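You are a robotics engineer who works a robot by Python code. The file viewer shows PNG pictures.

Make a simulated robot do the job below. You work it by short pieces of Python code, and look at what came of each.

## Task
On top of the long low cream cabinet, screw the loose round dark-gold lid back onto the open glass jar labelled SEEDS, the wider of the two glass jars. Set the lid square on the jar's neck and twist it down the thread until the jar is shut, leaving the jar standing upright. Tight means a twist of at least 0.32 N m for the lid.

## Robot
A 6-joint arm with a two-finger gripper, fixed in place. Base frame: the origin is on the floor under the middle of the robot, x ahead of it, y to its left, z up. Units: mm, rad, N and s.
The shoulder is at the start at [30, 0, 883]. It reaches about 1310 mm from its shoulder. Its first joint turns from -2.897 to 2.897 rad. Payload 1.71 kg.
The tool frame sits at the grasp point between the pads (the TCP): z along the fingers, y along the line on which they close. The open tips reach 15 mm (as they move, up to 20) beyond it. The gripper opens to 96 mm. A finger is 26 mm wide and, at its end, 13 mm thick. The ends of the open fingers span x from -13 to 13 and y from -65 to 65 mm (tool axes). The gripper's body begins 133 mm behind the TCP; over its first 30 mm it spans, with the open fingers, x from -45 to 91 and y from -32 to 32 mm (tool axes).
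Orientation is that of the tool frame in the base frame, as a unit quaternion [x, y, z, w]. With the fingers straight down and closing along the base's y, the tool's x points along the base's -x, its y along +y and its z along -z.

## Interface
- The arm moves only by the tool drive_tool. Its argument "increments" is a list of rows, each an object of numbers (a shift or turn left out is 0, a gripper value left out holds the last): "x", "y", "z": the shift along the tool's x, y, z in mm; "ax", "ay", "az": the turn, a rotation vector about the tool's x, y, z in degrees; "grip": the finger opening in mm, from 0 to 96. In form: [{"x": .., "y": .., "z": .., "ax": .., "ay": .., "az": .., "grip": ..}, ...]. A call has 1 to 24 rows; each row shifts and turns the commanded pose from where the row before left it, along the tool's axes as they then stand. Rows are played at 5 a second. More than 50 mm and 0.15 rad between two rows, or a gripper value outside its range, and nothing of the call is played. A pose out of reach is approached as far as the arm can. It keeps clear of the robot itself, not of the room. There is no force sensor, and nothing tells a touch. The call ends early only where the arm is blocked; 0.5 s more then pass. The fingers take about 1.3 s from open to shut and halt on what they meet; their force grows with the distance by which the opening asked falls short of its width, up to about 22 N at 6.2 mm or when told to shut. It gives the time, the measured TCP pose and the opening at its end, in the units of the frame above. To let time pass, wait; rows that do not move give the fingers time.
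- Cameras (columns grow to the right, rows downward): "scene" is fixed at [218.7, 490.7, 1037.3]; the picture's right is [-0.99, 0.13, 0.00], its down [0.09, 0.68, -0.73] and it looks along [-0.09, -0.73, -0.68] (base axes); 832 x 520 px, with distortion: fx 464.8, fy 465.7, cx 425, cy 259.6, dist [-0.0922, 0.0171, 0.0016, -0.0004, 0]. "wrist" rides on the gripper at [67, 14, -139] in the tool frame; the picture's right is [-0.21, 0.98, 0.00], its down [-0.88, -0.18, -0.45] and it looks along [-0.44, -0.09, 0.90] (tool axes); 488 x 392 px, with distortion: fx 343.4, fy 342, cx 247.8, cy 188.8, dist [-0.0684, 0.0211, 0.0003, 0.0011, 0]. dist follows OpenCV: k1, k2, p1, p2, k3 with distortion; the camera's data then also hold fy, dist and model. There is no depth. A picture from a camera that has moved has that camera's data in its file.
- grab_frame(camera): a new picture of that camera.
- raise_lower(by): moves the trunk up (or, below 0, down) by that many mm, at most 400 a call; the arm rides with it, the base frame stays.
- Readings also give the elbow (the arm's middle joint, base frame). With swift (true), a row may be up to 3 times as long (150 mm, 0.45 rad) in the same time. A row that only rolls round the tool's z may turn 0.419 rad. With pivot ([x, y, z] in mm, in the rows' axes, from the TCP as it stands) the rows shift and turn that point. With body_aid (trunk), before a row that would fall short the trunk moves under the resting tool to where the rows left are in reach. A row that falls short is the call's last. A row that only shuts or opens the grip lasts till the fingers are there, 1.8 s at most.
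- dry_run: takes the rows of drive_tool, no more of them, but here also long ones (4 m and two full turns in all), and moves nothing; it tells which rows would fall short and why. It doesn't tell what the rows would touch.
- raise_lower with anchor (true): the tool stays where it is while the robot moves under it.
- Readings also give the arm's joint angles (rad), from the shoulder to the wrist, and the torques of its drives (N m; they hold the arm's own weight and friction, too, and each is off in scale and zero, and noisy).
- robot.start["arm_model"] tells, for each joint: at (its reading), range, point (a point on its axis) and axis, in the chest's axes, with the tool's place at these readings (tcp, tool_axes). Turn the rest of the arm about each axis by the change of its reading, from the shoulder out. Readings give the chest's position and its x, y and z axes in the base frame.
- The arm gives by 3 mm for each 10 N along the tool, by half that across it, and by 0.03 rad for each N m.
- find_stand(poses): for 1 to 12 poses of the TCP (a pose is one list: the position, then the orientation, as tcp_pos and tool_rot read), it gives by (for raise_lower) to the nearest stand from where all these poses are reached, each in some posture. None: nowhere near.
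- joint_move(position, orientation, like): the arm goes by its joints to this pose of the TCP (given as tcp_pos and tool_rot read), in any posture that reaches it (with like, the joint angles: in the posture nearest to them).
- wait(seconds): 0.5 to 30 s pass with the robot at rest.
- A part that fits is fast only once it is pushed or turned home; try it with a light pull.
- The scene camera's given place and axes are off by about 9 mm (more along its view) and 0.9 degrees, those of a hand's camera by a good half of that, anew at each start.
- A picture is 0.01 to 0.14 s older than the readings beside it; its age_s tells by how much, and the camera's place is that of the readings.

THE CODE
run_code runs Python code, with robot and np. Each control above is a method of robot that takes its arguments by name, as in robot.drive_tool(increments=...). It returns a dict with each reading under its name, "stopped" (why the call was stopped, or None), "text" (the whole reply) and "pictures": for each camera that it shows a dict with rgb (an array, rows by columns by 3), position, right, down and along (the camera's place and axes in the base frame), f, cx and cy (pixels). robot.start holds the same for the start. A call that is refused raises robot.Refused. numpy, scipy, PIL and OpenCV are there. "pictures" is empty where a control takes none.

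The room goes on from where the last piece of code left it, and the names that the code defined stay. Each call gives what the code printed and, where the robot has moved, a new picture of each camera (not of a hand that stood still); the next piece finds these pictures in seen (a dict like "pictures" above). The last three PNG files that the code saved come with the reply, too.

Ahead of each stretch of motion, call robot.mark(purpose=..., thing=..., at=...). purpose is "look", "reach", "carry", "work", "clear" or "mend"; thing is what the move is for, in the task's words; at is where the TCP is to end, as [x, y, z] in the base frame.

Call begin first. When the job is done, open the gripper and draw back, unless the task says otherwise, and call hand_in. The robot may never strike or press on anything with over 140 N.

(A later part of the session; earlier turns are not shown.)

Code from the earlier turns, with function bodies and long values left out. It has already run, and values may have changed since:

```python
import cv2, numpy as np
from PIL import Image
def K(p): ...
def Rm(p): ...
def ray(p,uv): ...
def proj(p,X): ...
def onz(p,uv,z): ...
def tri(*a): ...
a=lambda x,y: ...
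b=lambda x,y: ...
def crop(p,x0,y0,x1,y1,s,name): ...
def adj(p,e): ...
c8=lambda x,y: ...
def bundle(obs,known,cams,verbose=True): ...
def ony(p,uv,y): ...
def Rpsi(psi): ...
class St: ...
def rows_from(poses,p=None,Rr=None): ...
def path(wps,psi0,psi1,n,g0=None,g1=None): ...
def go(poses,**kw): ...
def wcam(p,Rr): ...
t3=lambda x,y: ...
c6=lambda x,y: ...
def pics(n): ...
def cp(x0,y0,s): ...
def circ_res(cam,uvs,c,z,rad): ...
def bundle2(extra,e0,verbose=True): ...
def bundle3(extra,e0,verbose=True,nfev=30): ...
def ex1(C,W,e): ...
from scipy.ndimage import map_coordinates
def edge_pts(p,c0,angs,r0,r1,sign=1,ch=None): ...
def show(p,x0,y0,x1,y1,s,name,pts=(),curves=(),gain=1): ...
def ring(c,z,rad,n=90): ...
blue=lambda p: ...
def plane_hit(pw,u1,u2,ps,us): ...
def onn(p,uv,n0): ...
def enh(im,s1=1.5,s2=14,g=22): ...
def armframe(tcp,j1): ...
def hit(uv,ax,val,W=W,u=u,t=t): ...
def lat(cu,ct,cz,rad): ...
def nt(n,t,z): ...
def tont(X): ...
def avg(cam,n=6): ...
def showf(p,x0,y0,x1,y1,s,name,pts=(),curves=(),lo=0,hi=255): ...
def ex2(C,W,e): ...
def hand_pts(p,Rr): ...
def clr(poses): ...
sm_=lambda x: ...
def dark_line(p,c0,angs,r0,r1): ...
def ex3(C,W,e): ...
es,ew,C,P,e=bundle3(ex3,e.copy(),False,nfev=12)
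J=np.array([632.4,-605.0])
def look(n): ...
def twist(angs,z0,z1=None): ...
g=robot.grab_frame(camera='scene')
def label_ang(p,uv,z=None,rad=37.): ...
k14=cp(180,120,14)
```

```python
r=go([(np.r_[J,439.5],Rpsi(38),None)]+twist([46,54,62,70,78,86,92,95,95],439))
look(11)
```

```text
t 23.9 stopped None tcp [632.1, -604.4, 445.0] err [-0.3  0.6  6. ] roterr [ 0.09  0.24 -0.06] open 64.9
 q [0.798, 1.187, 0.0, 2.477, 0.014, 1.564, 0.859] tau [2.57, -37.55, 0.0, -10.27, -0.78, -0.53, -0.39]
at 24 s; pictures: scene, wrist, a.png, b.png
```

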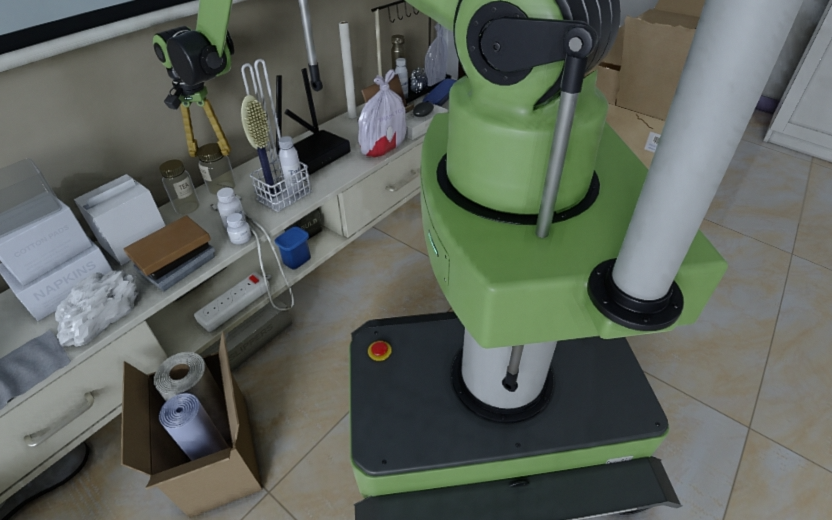

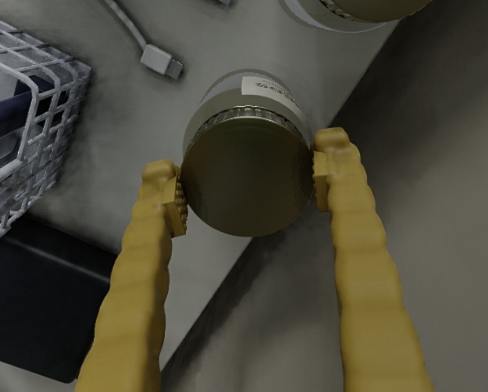

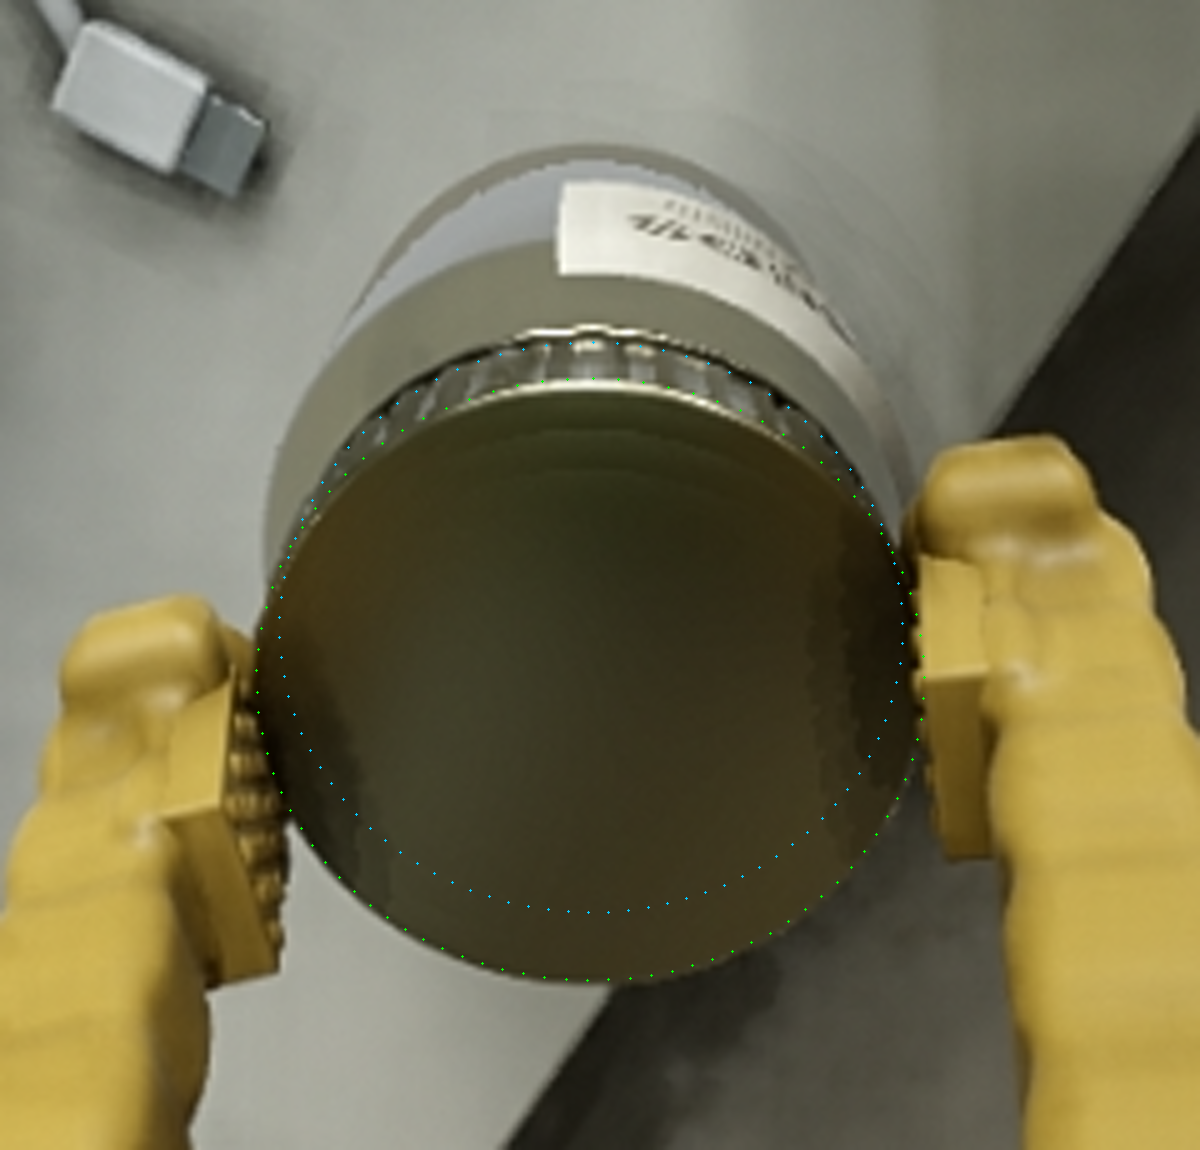

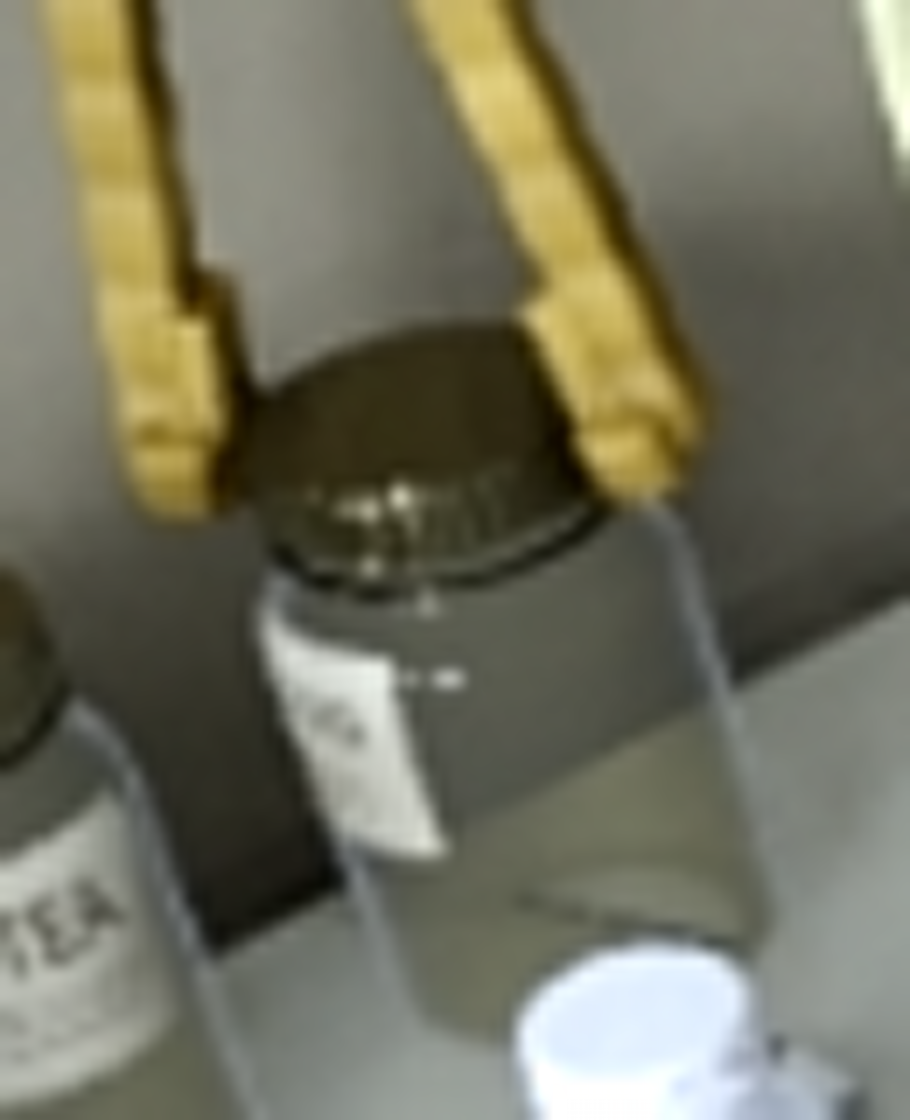

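```python
J=J+[0.2,0.3]
r=go(twist([102,110.3,118.6,126.9,135.2,143.5,150,150],438.3))
look(12)
```

```text
t 25.6 stopped None tcp [633.4, -605.4, 445.2] err [ 0.8 -0.7  6.9] roterr [-0.03  0.11 -0.27] open 64.9
 q [0.798, 1.187, 0.0, 2.478, 0.014, 1.56, 1.817] tau [2.22, -36.96, -0.02, -10.2, -0.87, -0.21, -0.47]
at 26 s; pictures: scene, wrist, a.png, b.png
```

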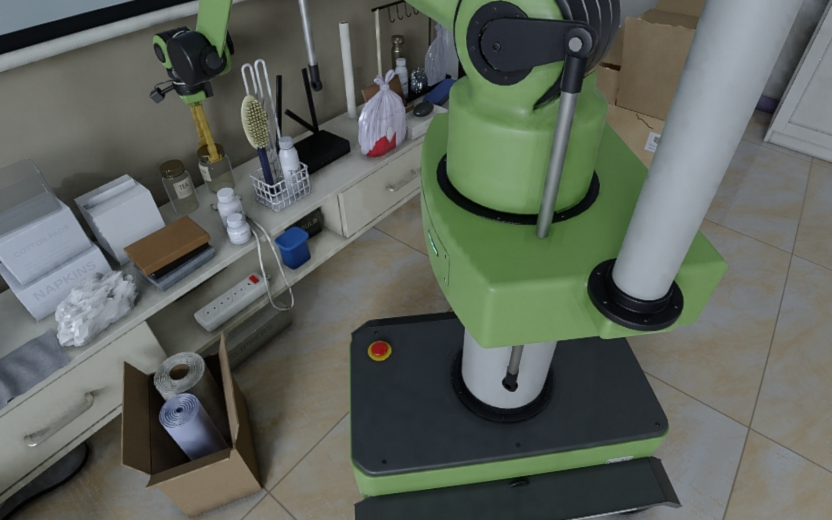

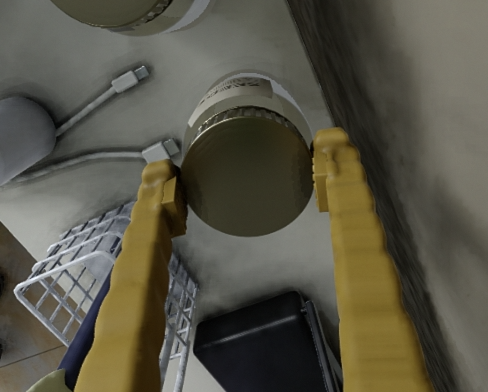

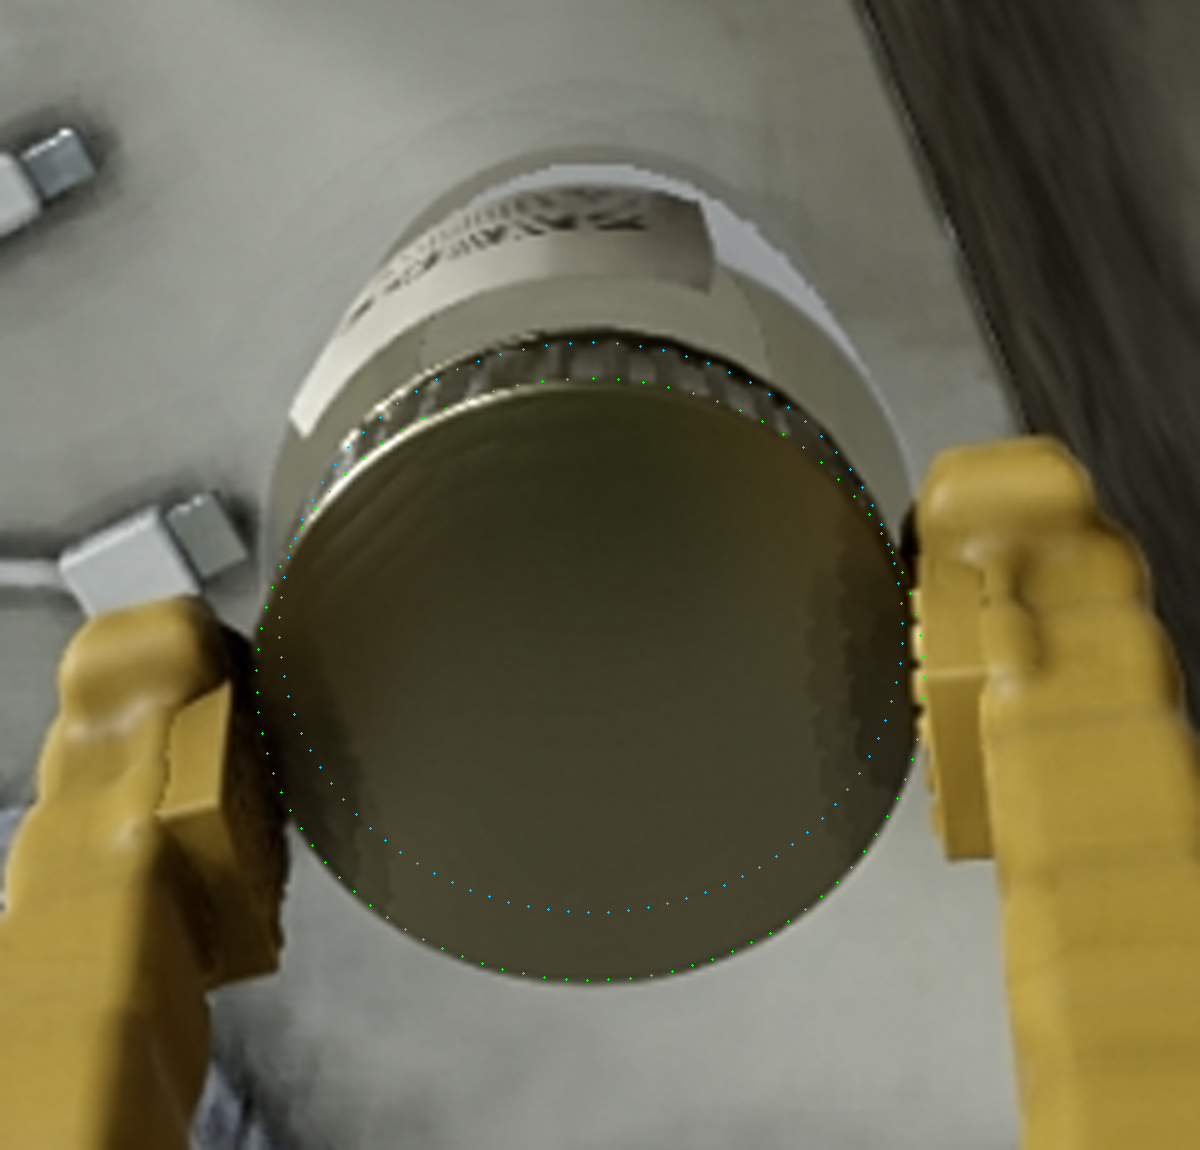

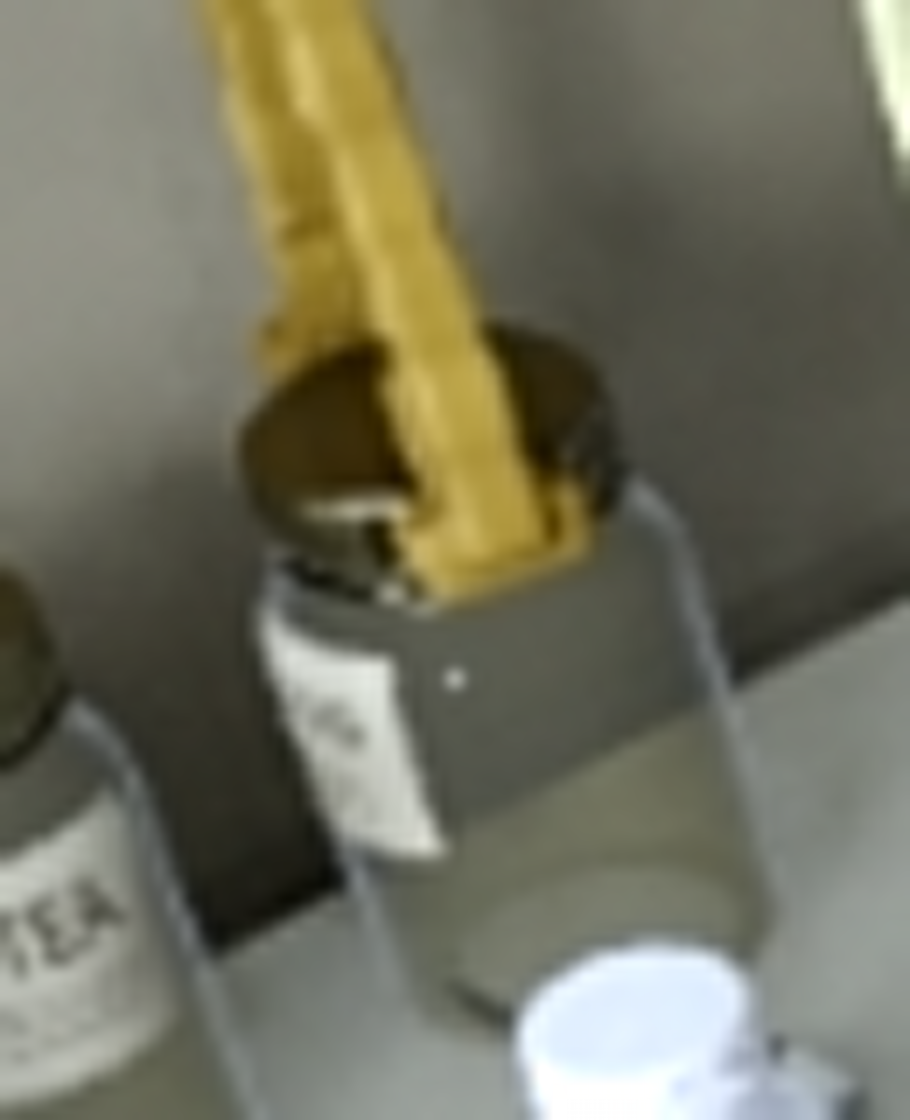

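```python
zc=444.8
ps=[(np.r_[J,443.8],Rpsi(150),None),(np.r_[J,zc],Rpsi(150),None),(np.r_[J,zc],Rpsi(150),77)]
ps+=[(np.r_[J,zc],Rpsi(a_),None) for a_ in (138,116,93,70,47,24,1,-22,-45,-63,-72,-72)]
ps+=[(np.r_[J,zc],Rpsi(-72),0)]
r=go(ps)
look(13)
```

```text
t 30.0 stopped None tcp [631.6, -604.5, 446.0] err [-1.   0.2  1.2] roterr [ 0.19  0.13 -0.18] open 63.8
 q [0.798, 1.182, 0.0, 2.482, 0.01, 1.557, -2.054] tau [-0.5, -43.92, 0.09, -13.4, -0.14, 0.02, -0.42]
at 30 s; pictures: scene, wrist, a.png, b.png
```

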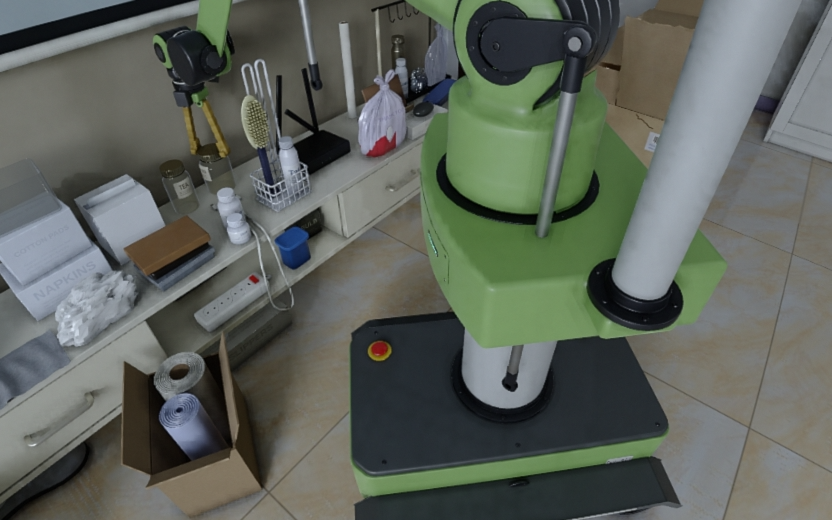

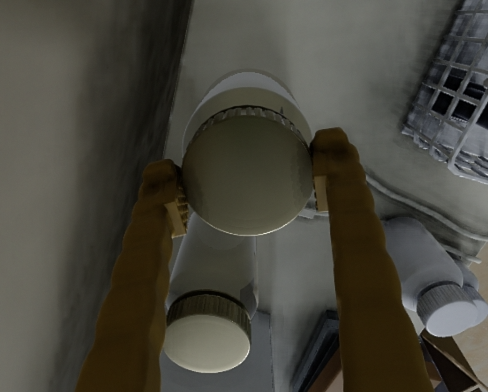

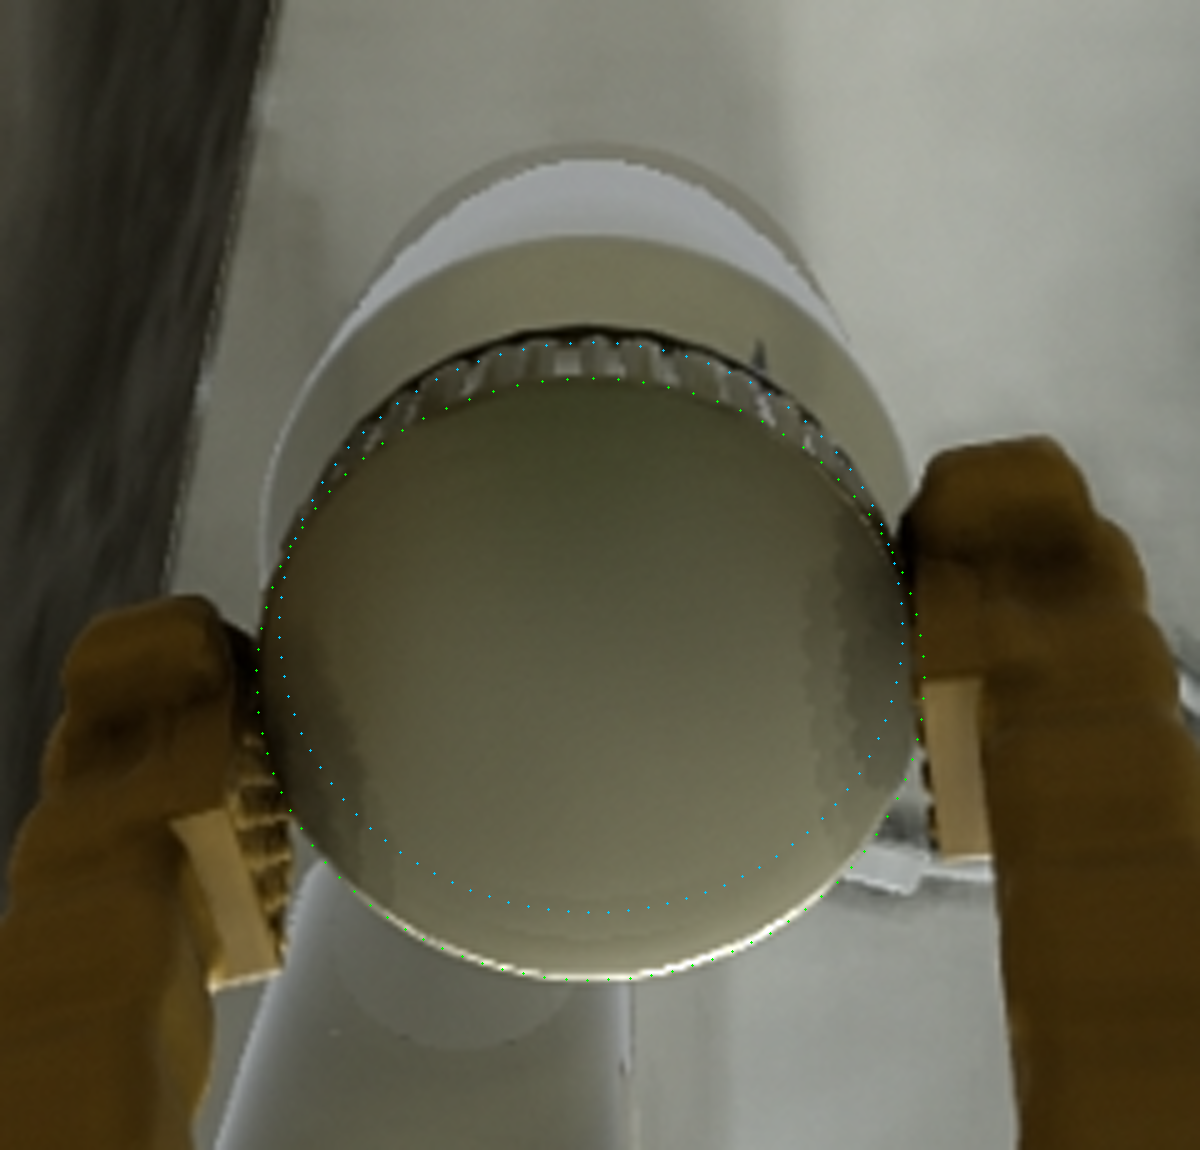

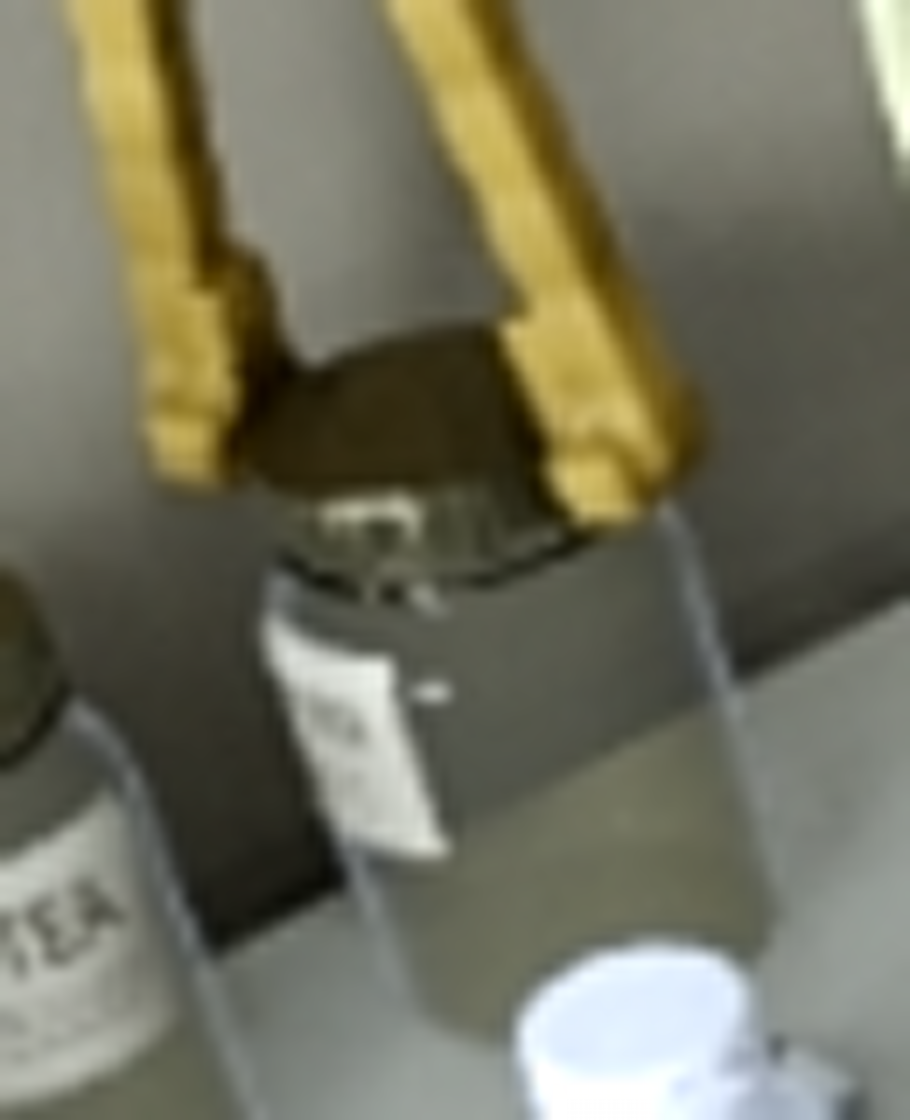

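```python
def label(p):
    g=p['rgb'].astype(float).mean(2); out=[]
    for y in (172,174,176,178):
        xs=np.arange(201,218,0.05); pr=map_coordinates(g,[np.full_like(xs,y),xs],order=3)
        hi=pr.max(); lo=np.median(pr[-60:]); i=np.where(pr>(hi+lo)/2)[0].max()
        out.append(label_ang(p,(xs[i],y))[0])
    return round(float(np.median(out)),1)
print([label(p) for p in (s9,s10,s11,s12,s13)])
L0=label(s13); psi=-72
r=go([(np.r_[J,441],Rpsi(psi),None),(np.r_[J,437.6],Rpsi(psi),None)]+twist([psi+6,psi+14.4,psi+22.8,psi+31.2,psi+39.6,psi+46,psi+46],437.4)); psi+=46
print('label',label(avg('scene',2)))
for k in range(3):
    L=label(avg('scene',2))
    if abs(L-L0)>2.5 or r['joint torques'][6]>-0.28: break
    r=go(twist([psi+7,psi+15.4,psi+23.8,psi+32,psi+39,psi+39],437.2-0.3*k)); psi+=39
    print('psi',psi,'label',label(avg('scene',2)))
look(14)
```

```text
[89.8, 78.3, 77.5, 77.2, 78.2]
t 32.0 stopped None tcp [632.7, -605.6, 444.8] err [ 0.1 -0.9  7.4] roterr [ 0.36 -0.03 -0.24] open 63.8
 q [0.796, 1.187, 0.0, 2.482, 0.009, 1.557, -1.255] tau [-0.31, -35.64, 0.03, -9.89, 0.49, -0.14, -0.47]
label 67.0
at 32 s; pictures: scene, wrist, a.png, b.png
```

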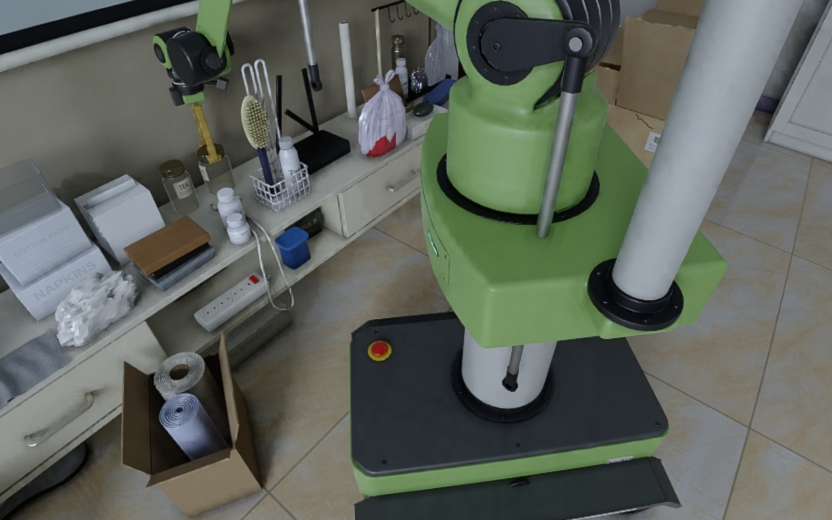

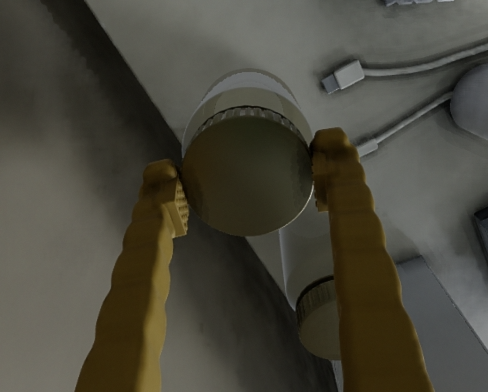

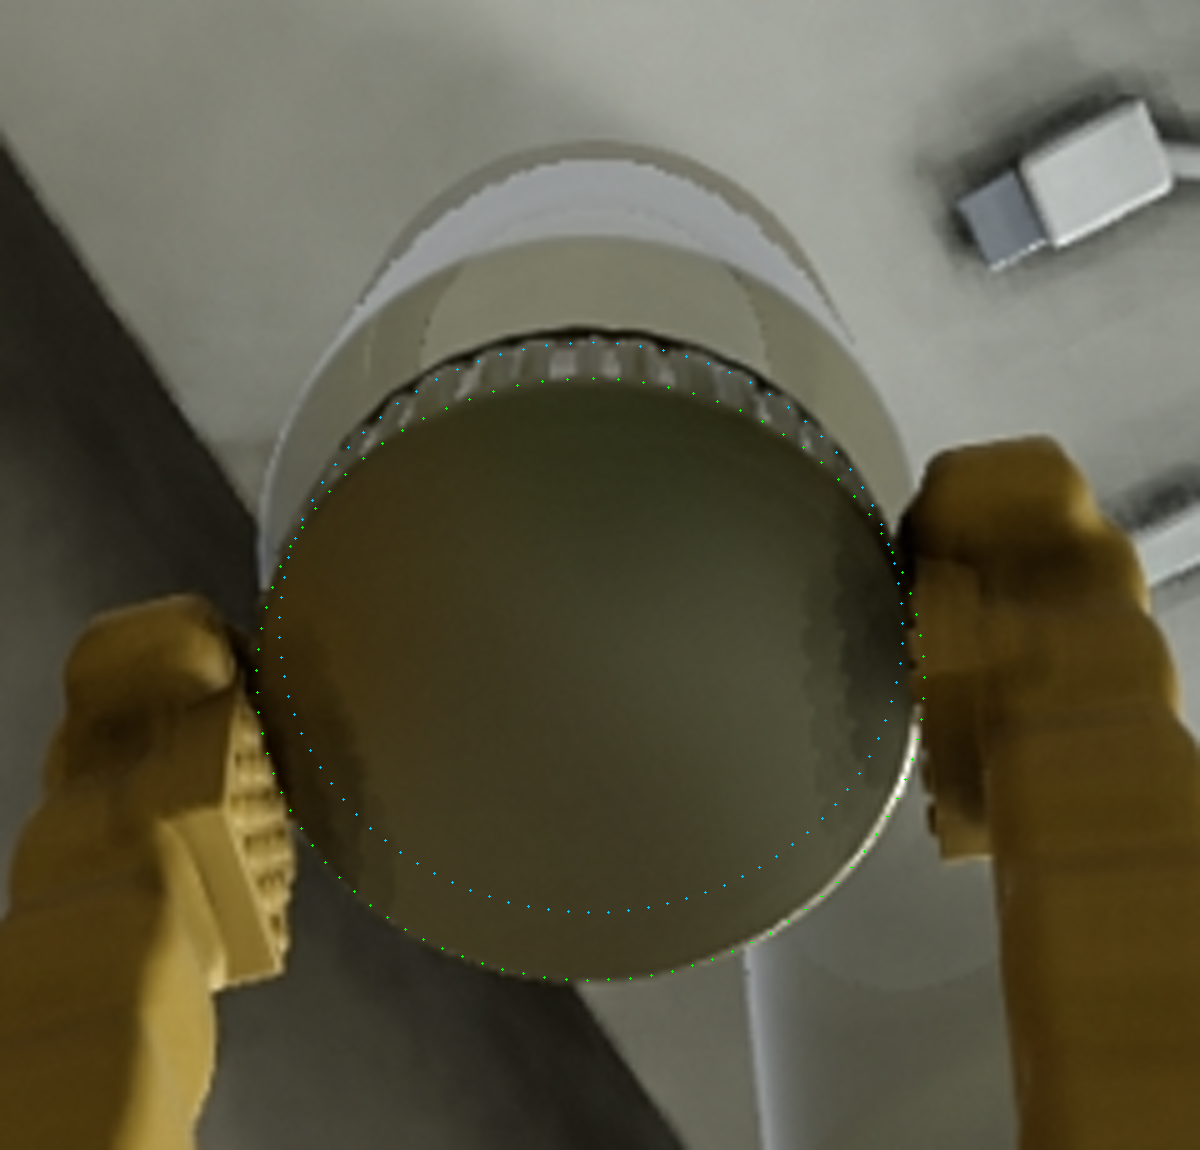

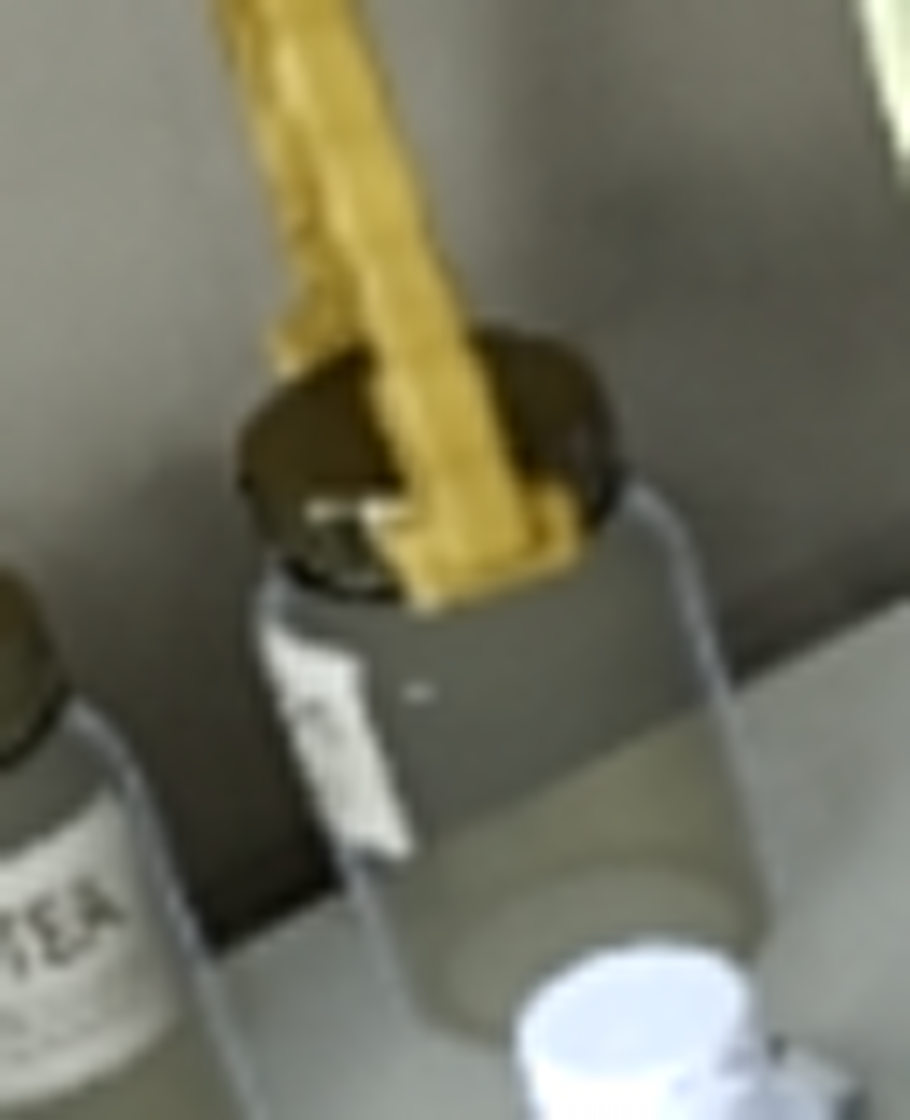

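```python
for i in range(3):
    g=robot.wait(seconds=0.5); print(g['time'],g['tcp_pos'],g['tool_rot'],g['joint angles'],g['joint torques'],g['opening'])
print(label(avg('scene',3)))
im=np.vstack([cv2.resize(np.clip(w['rgb'][95:150,180:320]*1.6,0,255).astype(np.uint8),None,fx=8,fy=8,interpolation=cv2.INTER_CUBIC) for w in (w13,w14)])
Image.fromarray(im).save('a.png')
```

```text
32.5 [632.7, -605.6, 444.8] [-0.227, 0.974, -0.002, 0.001] [0.796, 1.187, 0.0, 2.482, 0.009, 1.557, -1.253] [-0.93, -36.13, 0.02, -9.76, 0.11, -0.23, -0.24] 63.8
33.0 [632.7, -605.6, 444.8] [-0.226, 0.974, -0.002, 0.001] [0.796, 1.187, 0.0, 2.482, 0.009, 1.557, -1.251] [-0.8, -36.27, -0.09, -9.58, 0.1, -0.23, -0.27] 63.8
33.5 [632.7, -605.6, 444.8] [-0.226, 0.974, -0.002, 0.001] [0.796, 1.187, 0.0, 2.482, 0.009, 1.557, -1.251] [-0.72, -36.1, 0.03, -9.67, 0.06, -0.26, -0.29] 63.8
66.3
at 33 s; pictures: scene, wrist, a.png
```

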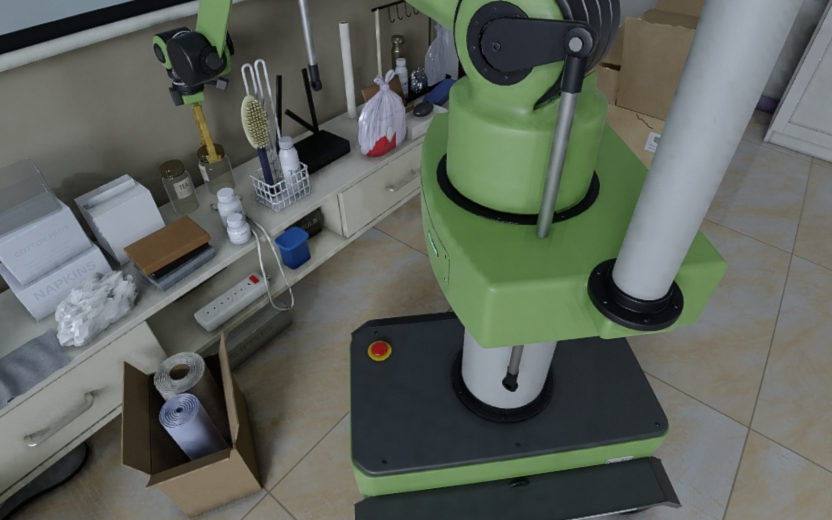

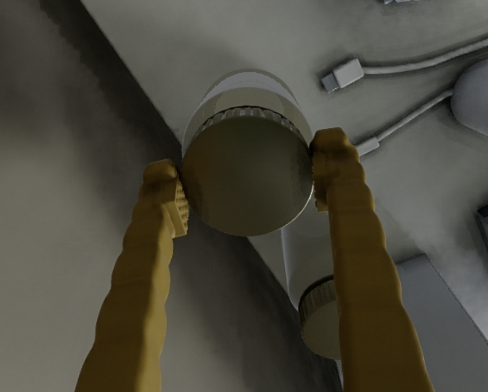

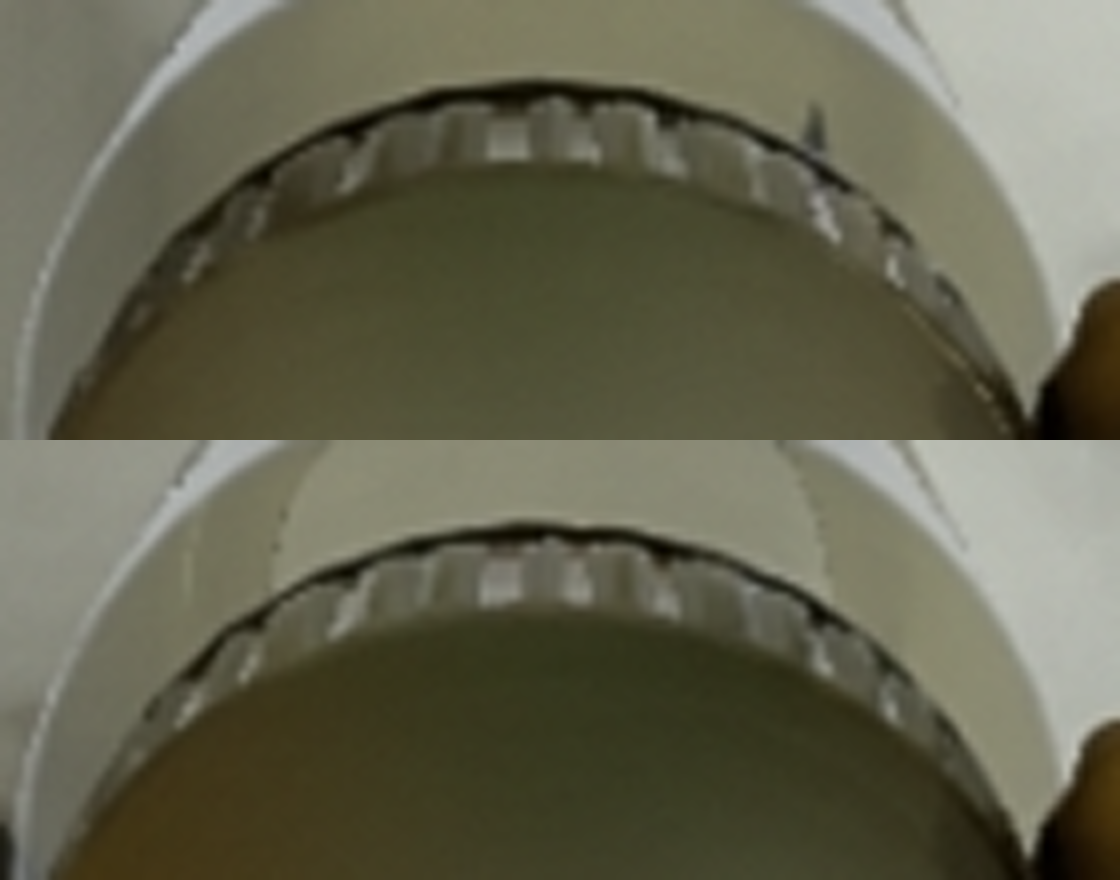

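```python
print('before',label(avg('scene',3)))
r=go([(np.r_[J,434.5],Rpsi(psi),None)]+twist([psi+x for x in (3,6.5,9.5,11.5,12.7,13.4,13.8,14)],434.5)); psi+=14
g=robot.wait(seconds=0.5); print(g['tcp_pos'],g['joint angles'],g['joint torques'],g['opening'])
print('label',label(avg('scene',3)))
look(15)
```

```text
before 66.3
t 35.3 stopped None tcp [632.9, -605.5, 444.5] err [ 0.3 -0.8 10. ] roterr [ 0.11  0.01 -0.74] open 63.8
 q [0.796, 1.189, 0.0, 2.482, 0.01, 1.559, -1.018] tau [-1.69, -33.91, 0.03, -8.27, 0.25, -0.35, -0.12]
[632.9, -605.5, 444.5] [0.796, 1.189, 0.0, 2.482, 0.01, 1.559, -1.014] [-1.35, -33.4, 0.05, -8.39, 0.34, -0.29, -0.16] 63.8
label 52.8
at 36 s; pictures: scene, wrist, a.png, b.png
```

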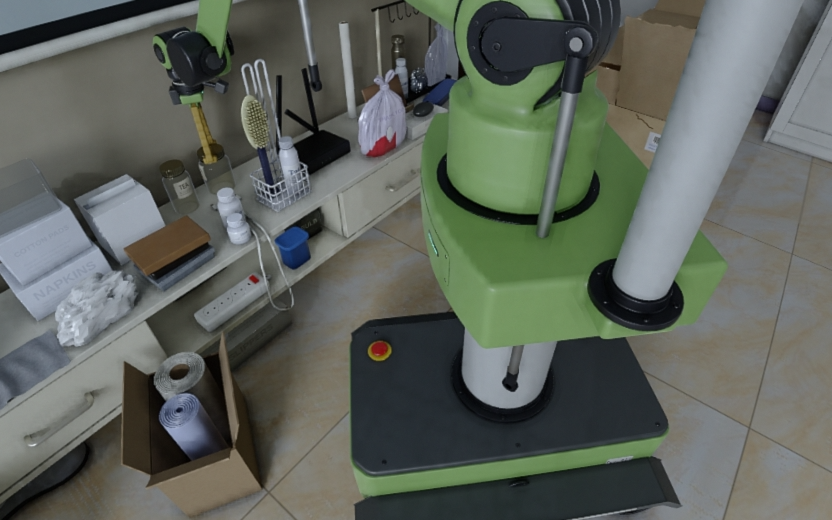

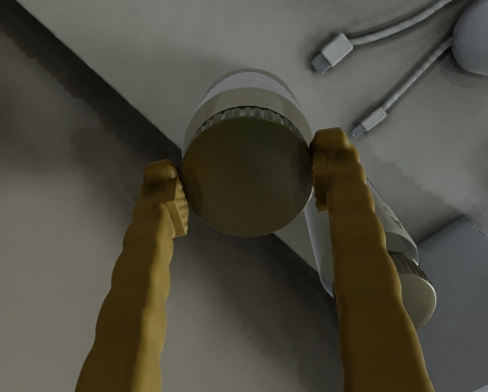

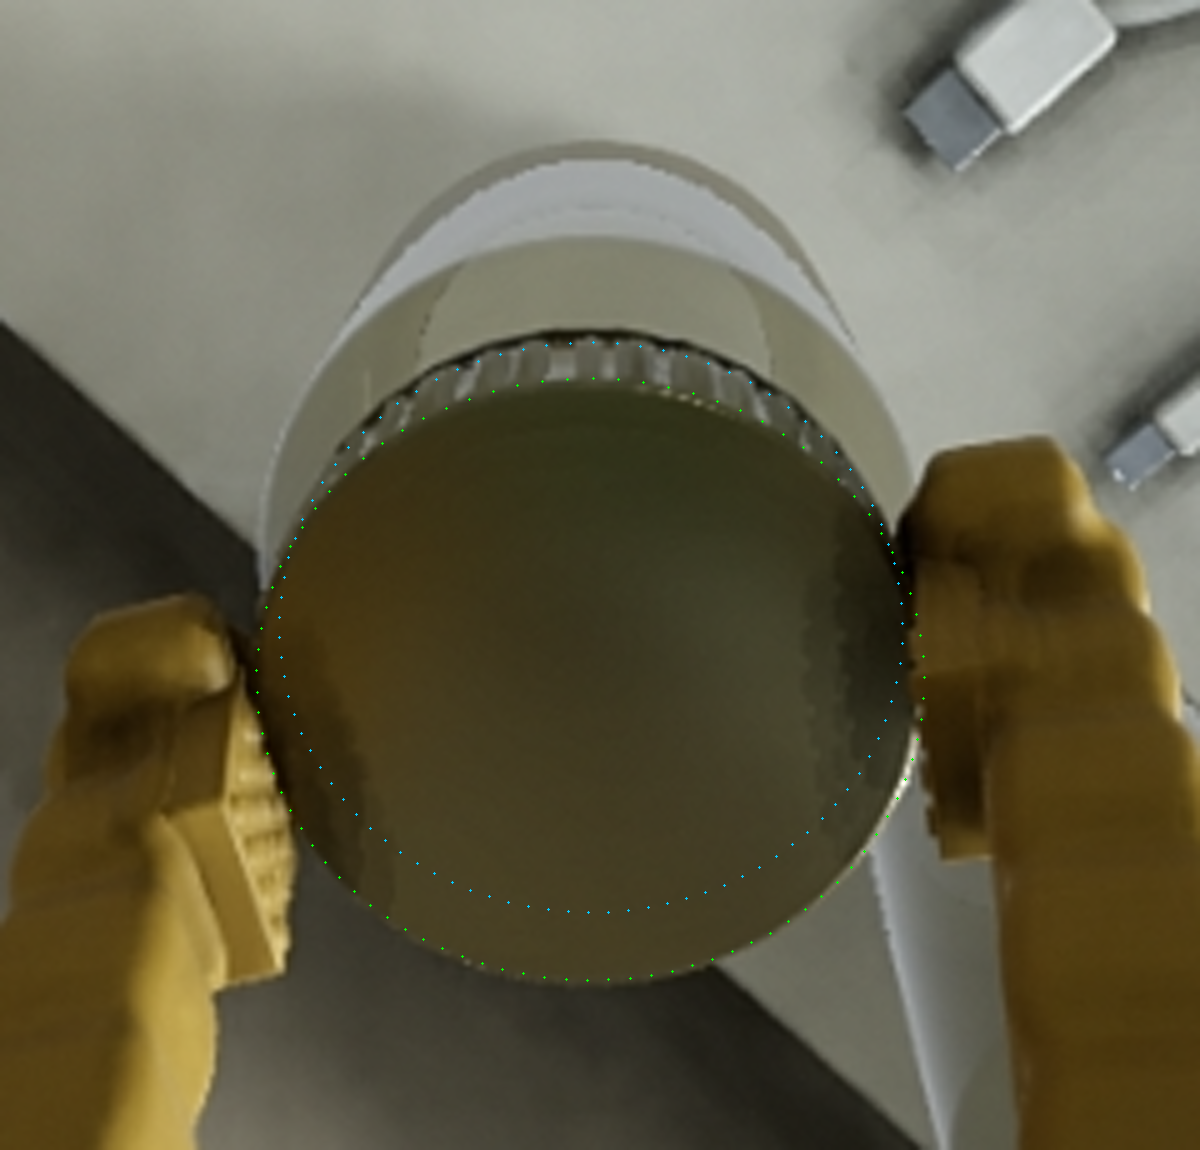

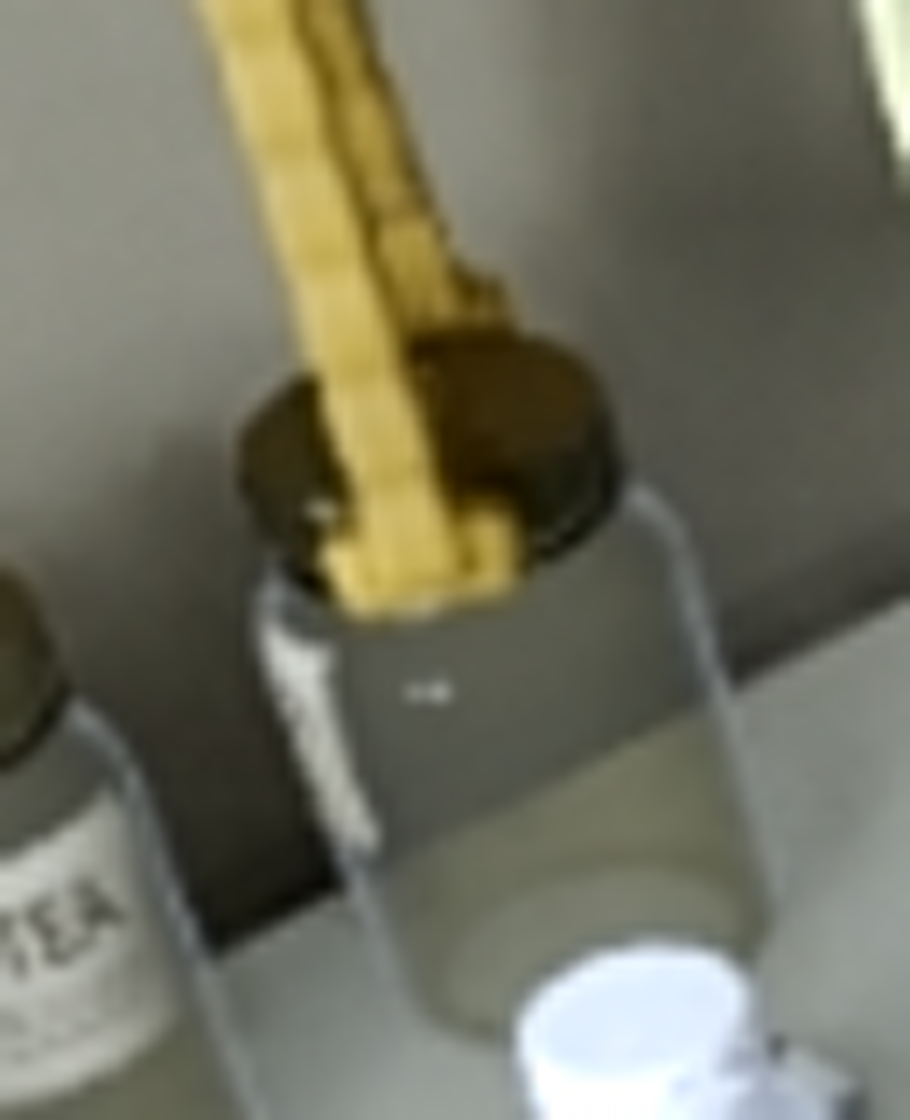

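```python
r=go([(np.r_[J,432],Rpsi(psi),None),(np.r_[J,429.5],Rpsi(psi),None)]+twist([psi+x for x in (2,4.5,6.5,8,9,9.6,10)],429.5)); psi+=10
print('lag',np.radians(psi)-0.797-r['joint angles'][6])
g=robot.wait(seconds=0.5); print(g['tcp_pos'],g['joint angles'],g['joint torques'],g['opening'])
look(16)
try: print('label',label(s16))
except Exception as ex: print(ex)
```

```text
t 37.7 stopped None tcp [631.9, -604.0, 442.0] err [-0.7  0.7 12.5] roterr [ 0.23 -0.11 -0.86] open 64.4
 q [0.796, 1.194, 0.0, 2.484, 0.009, 1.559, -0.846] tau [1.01, -27.59, 0.03, -6.22, -0.31, -0.48, -0.17]
lag 0.014093414960113293
[632.0, -604.0, 442.0] [0.796, 1.194, 0.0, 2.484, 0.009, 1.559, -0.841] [0.84, -28.27, 0.04, -6.08, -0.39, -0.52, -0.08] 64.4
label 46.1
at 38 s; pictures: scene, wrist, a.png, b.png
```

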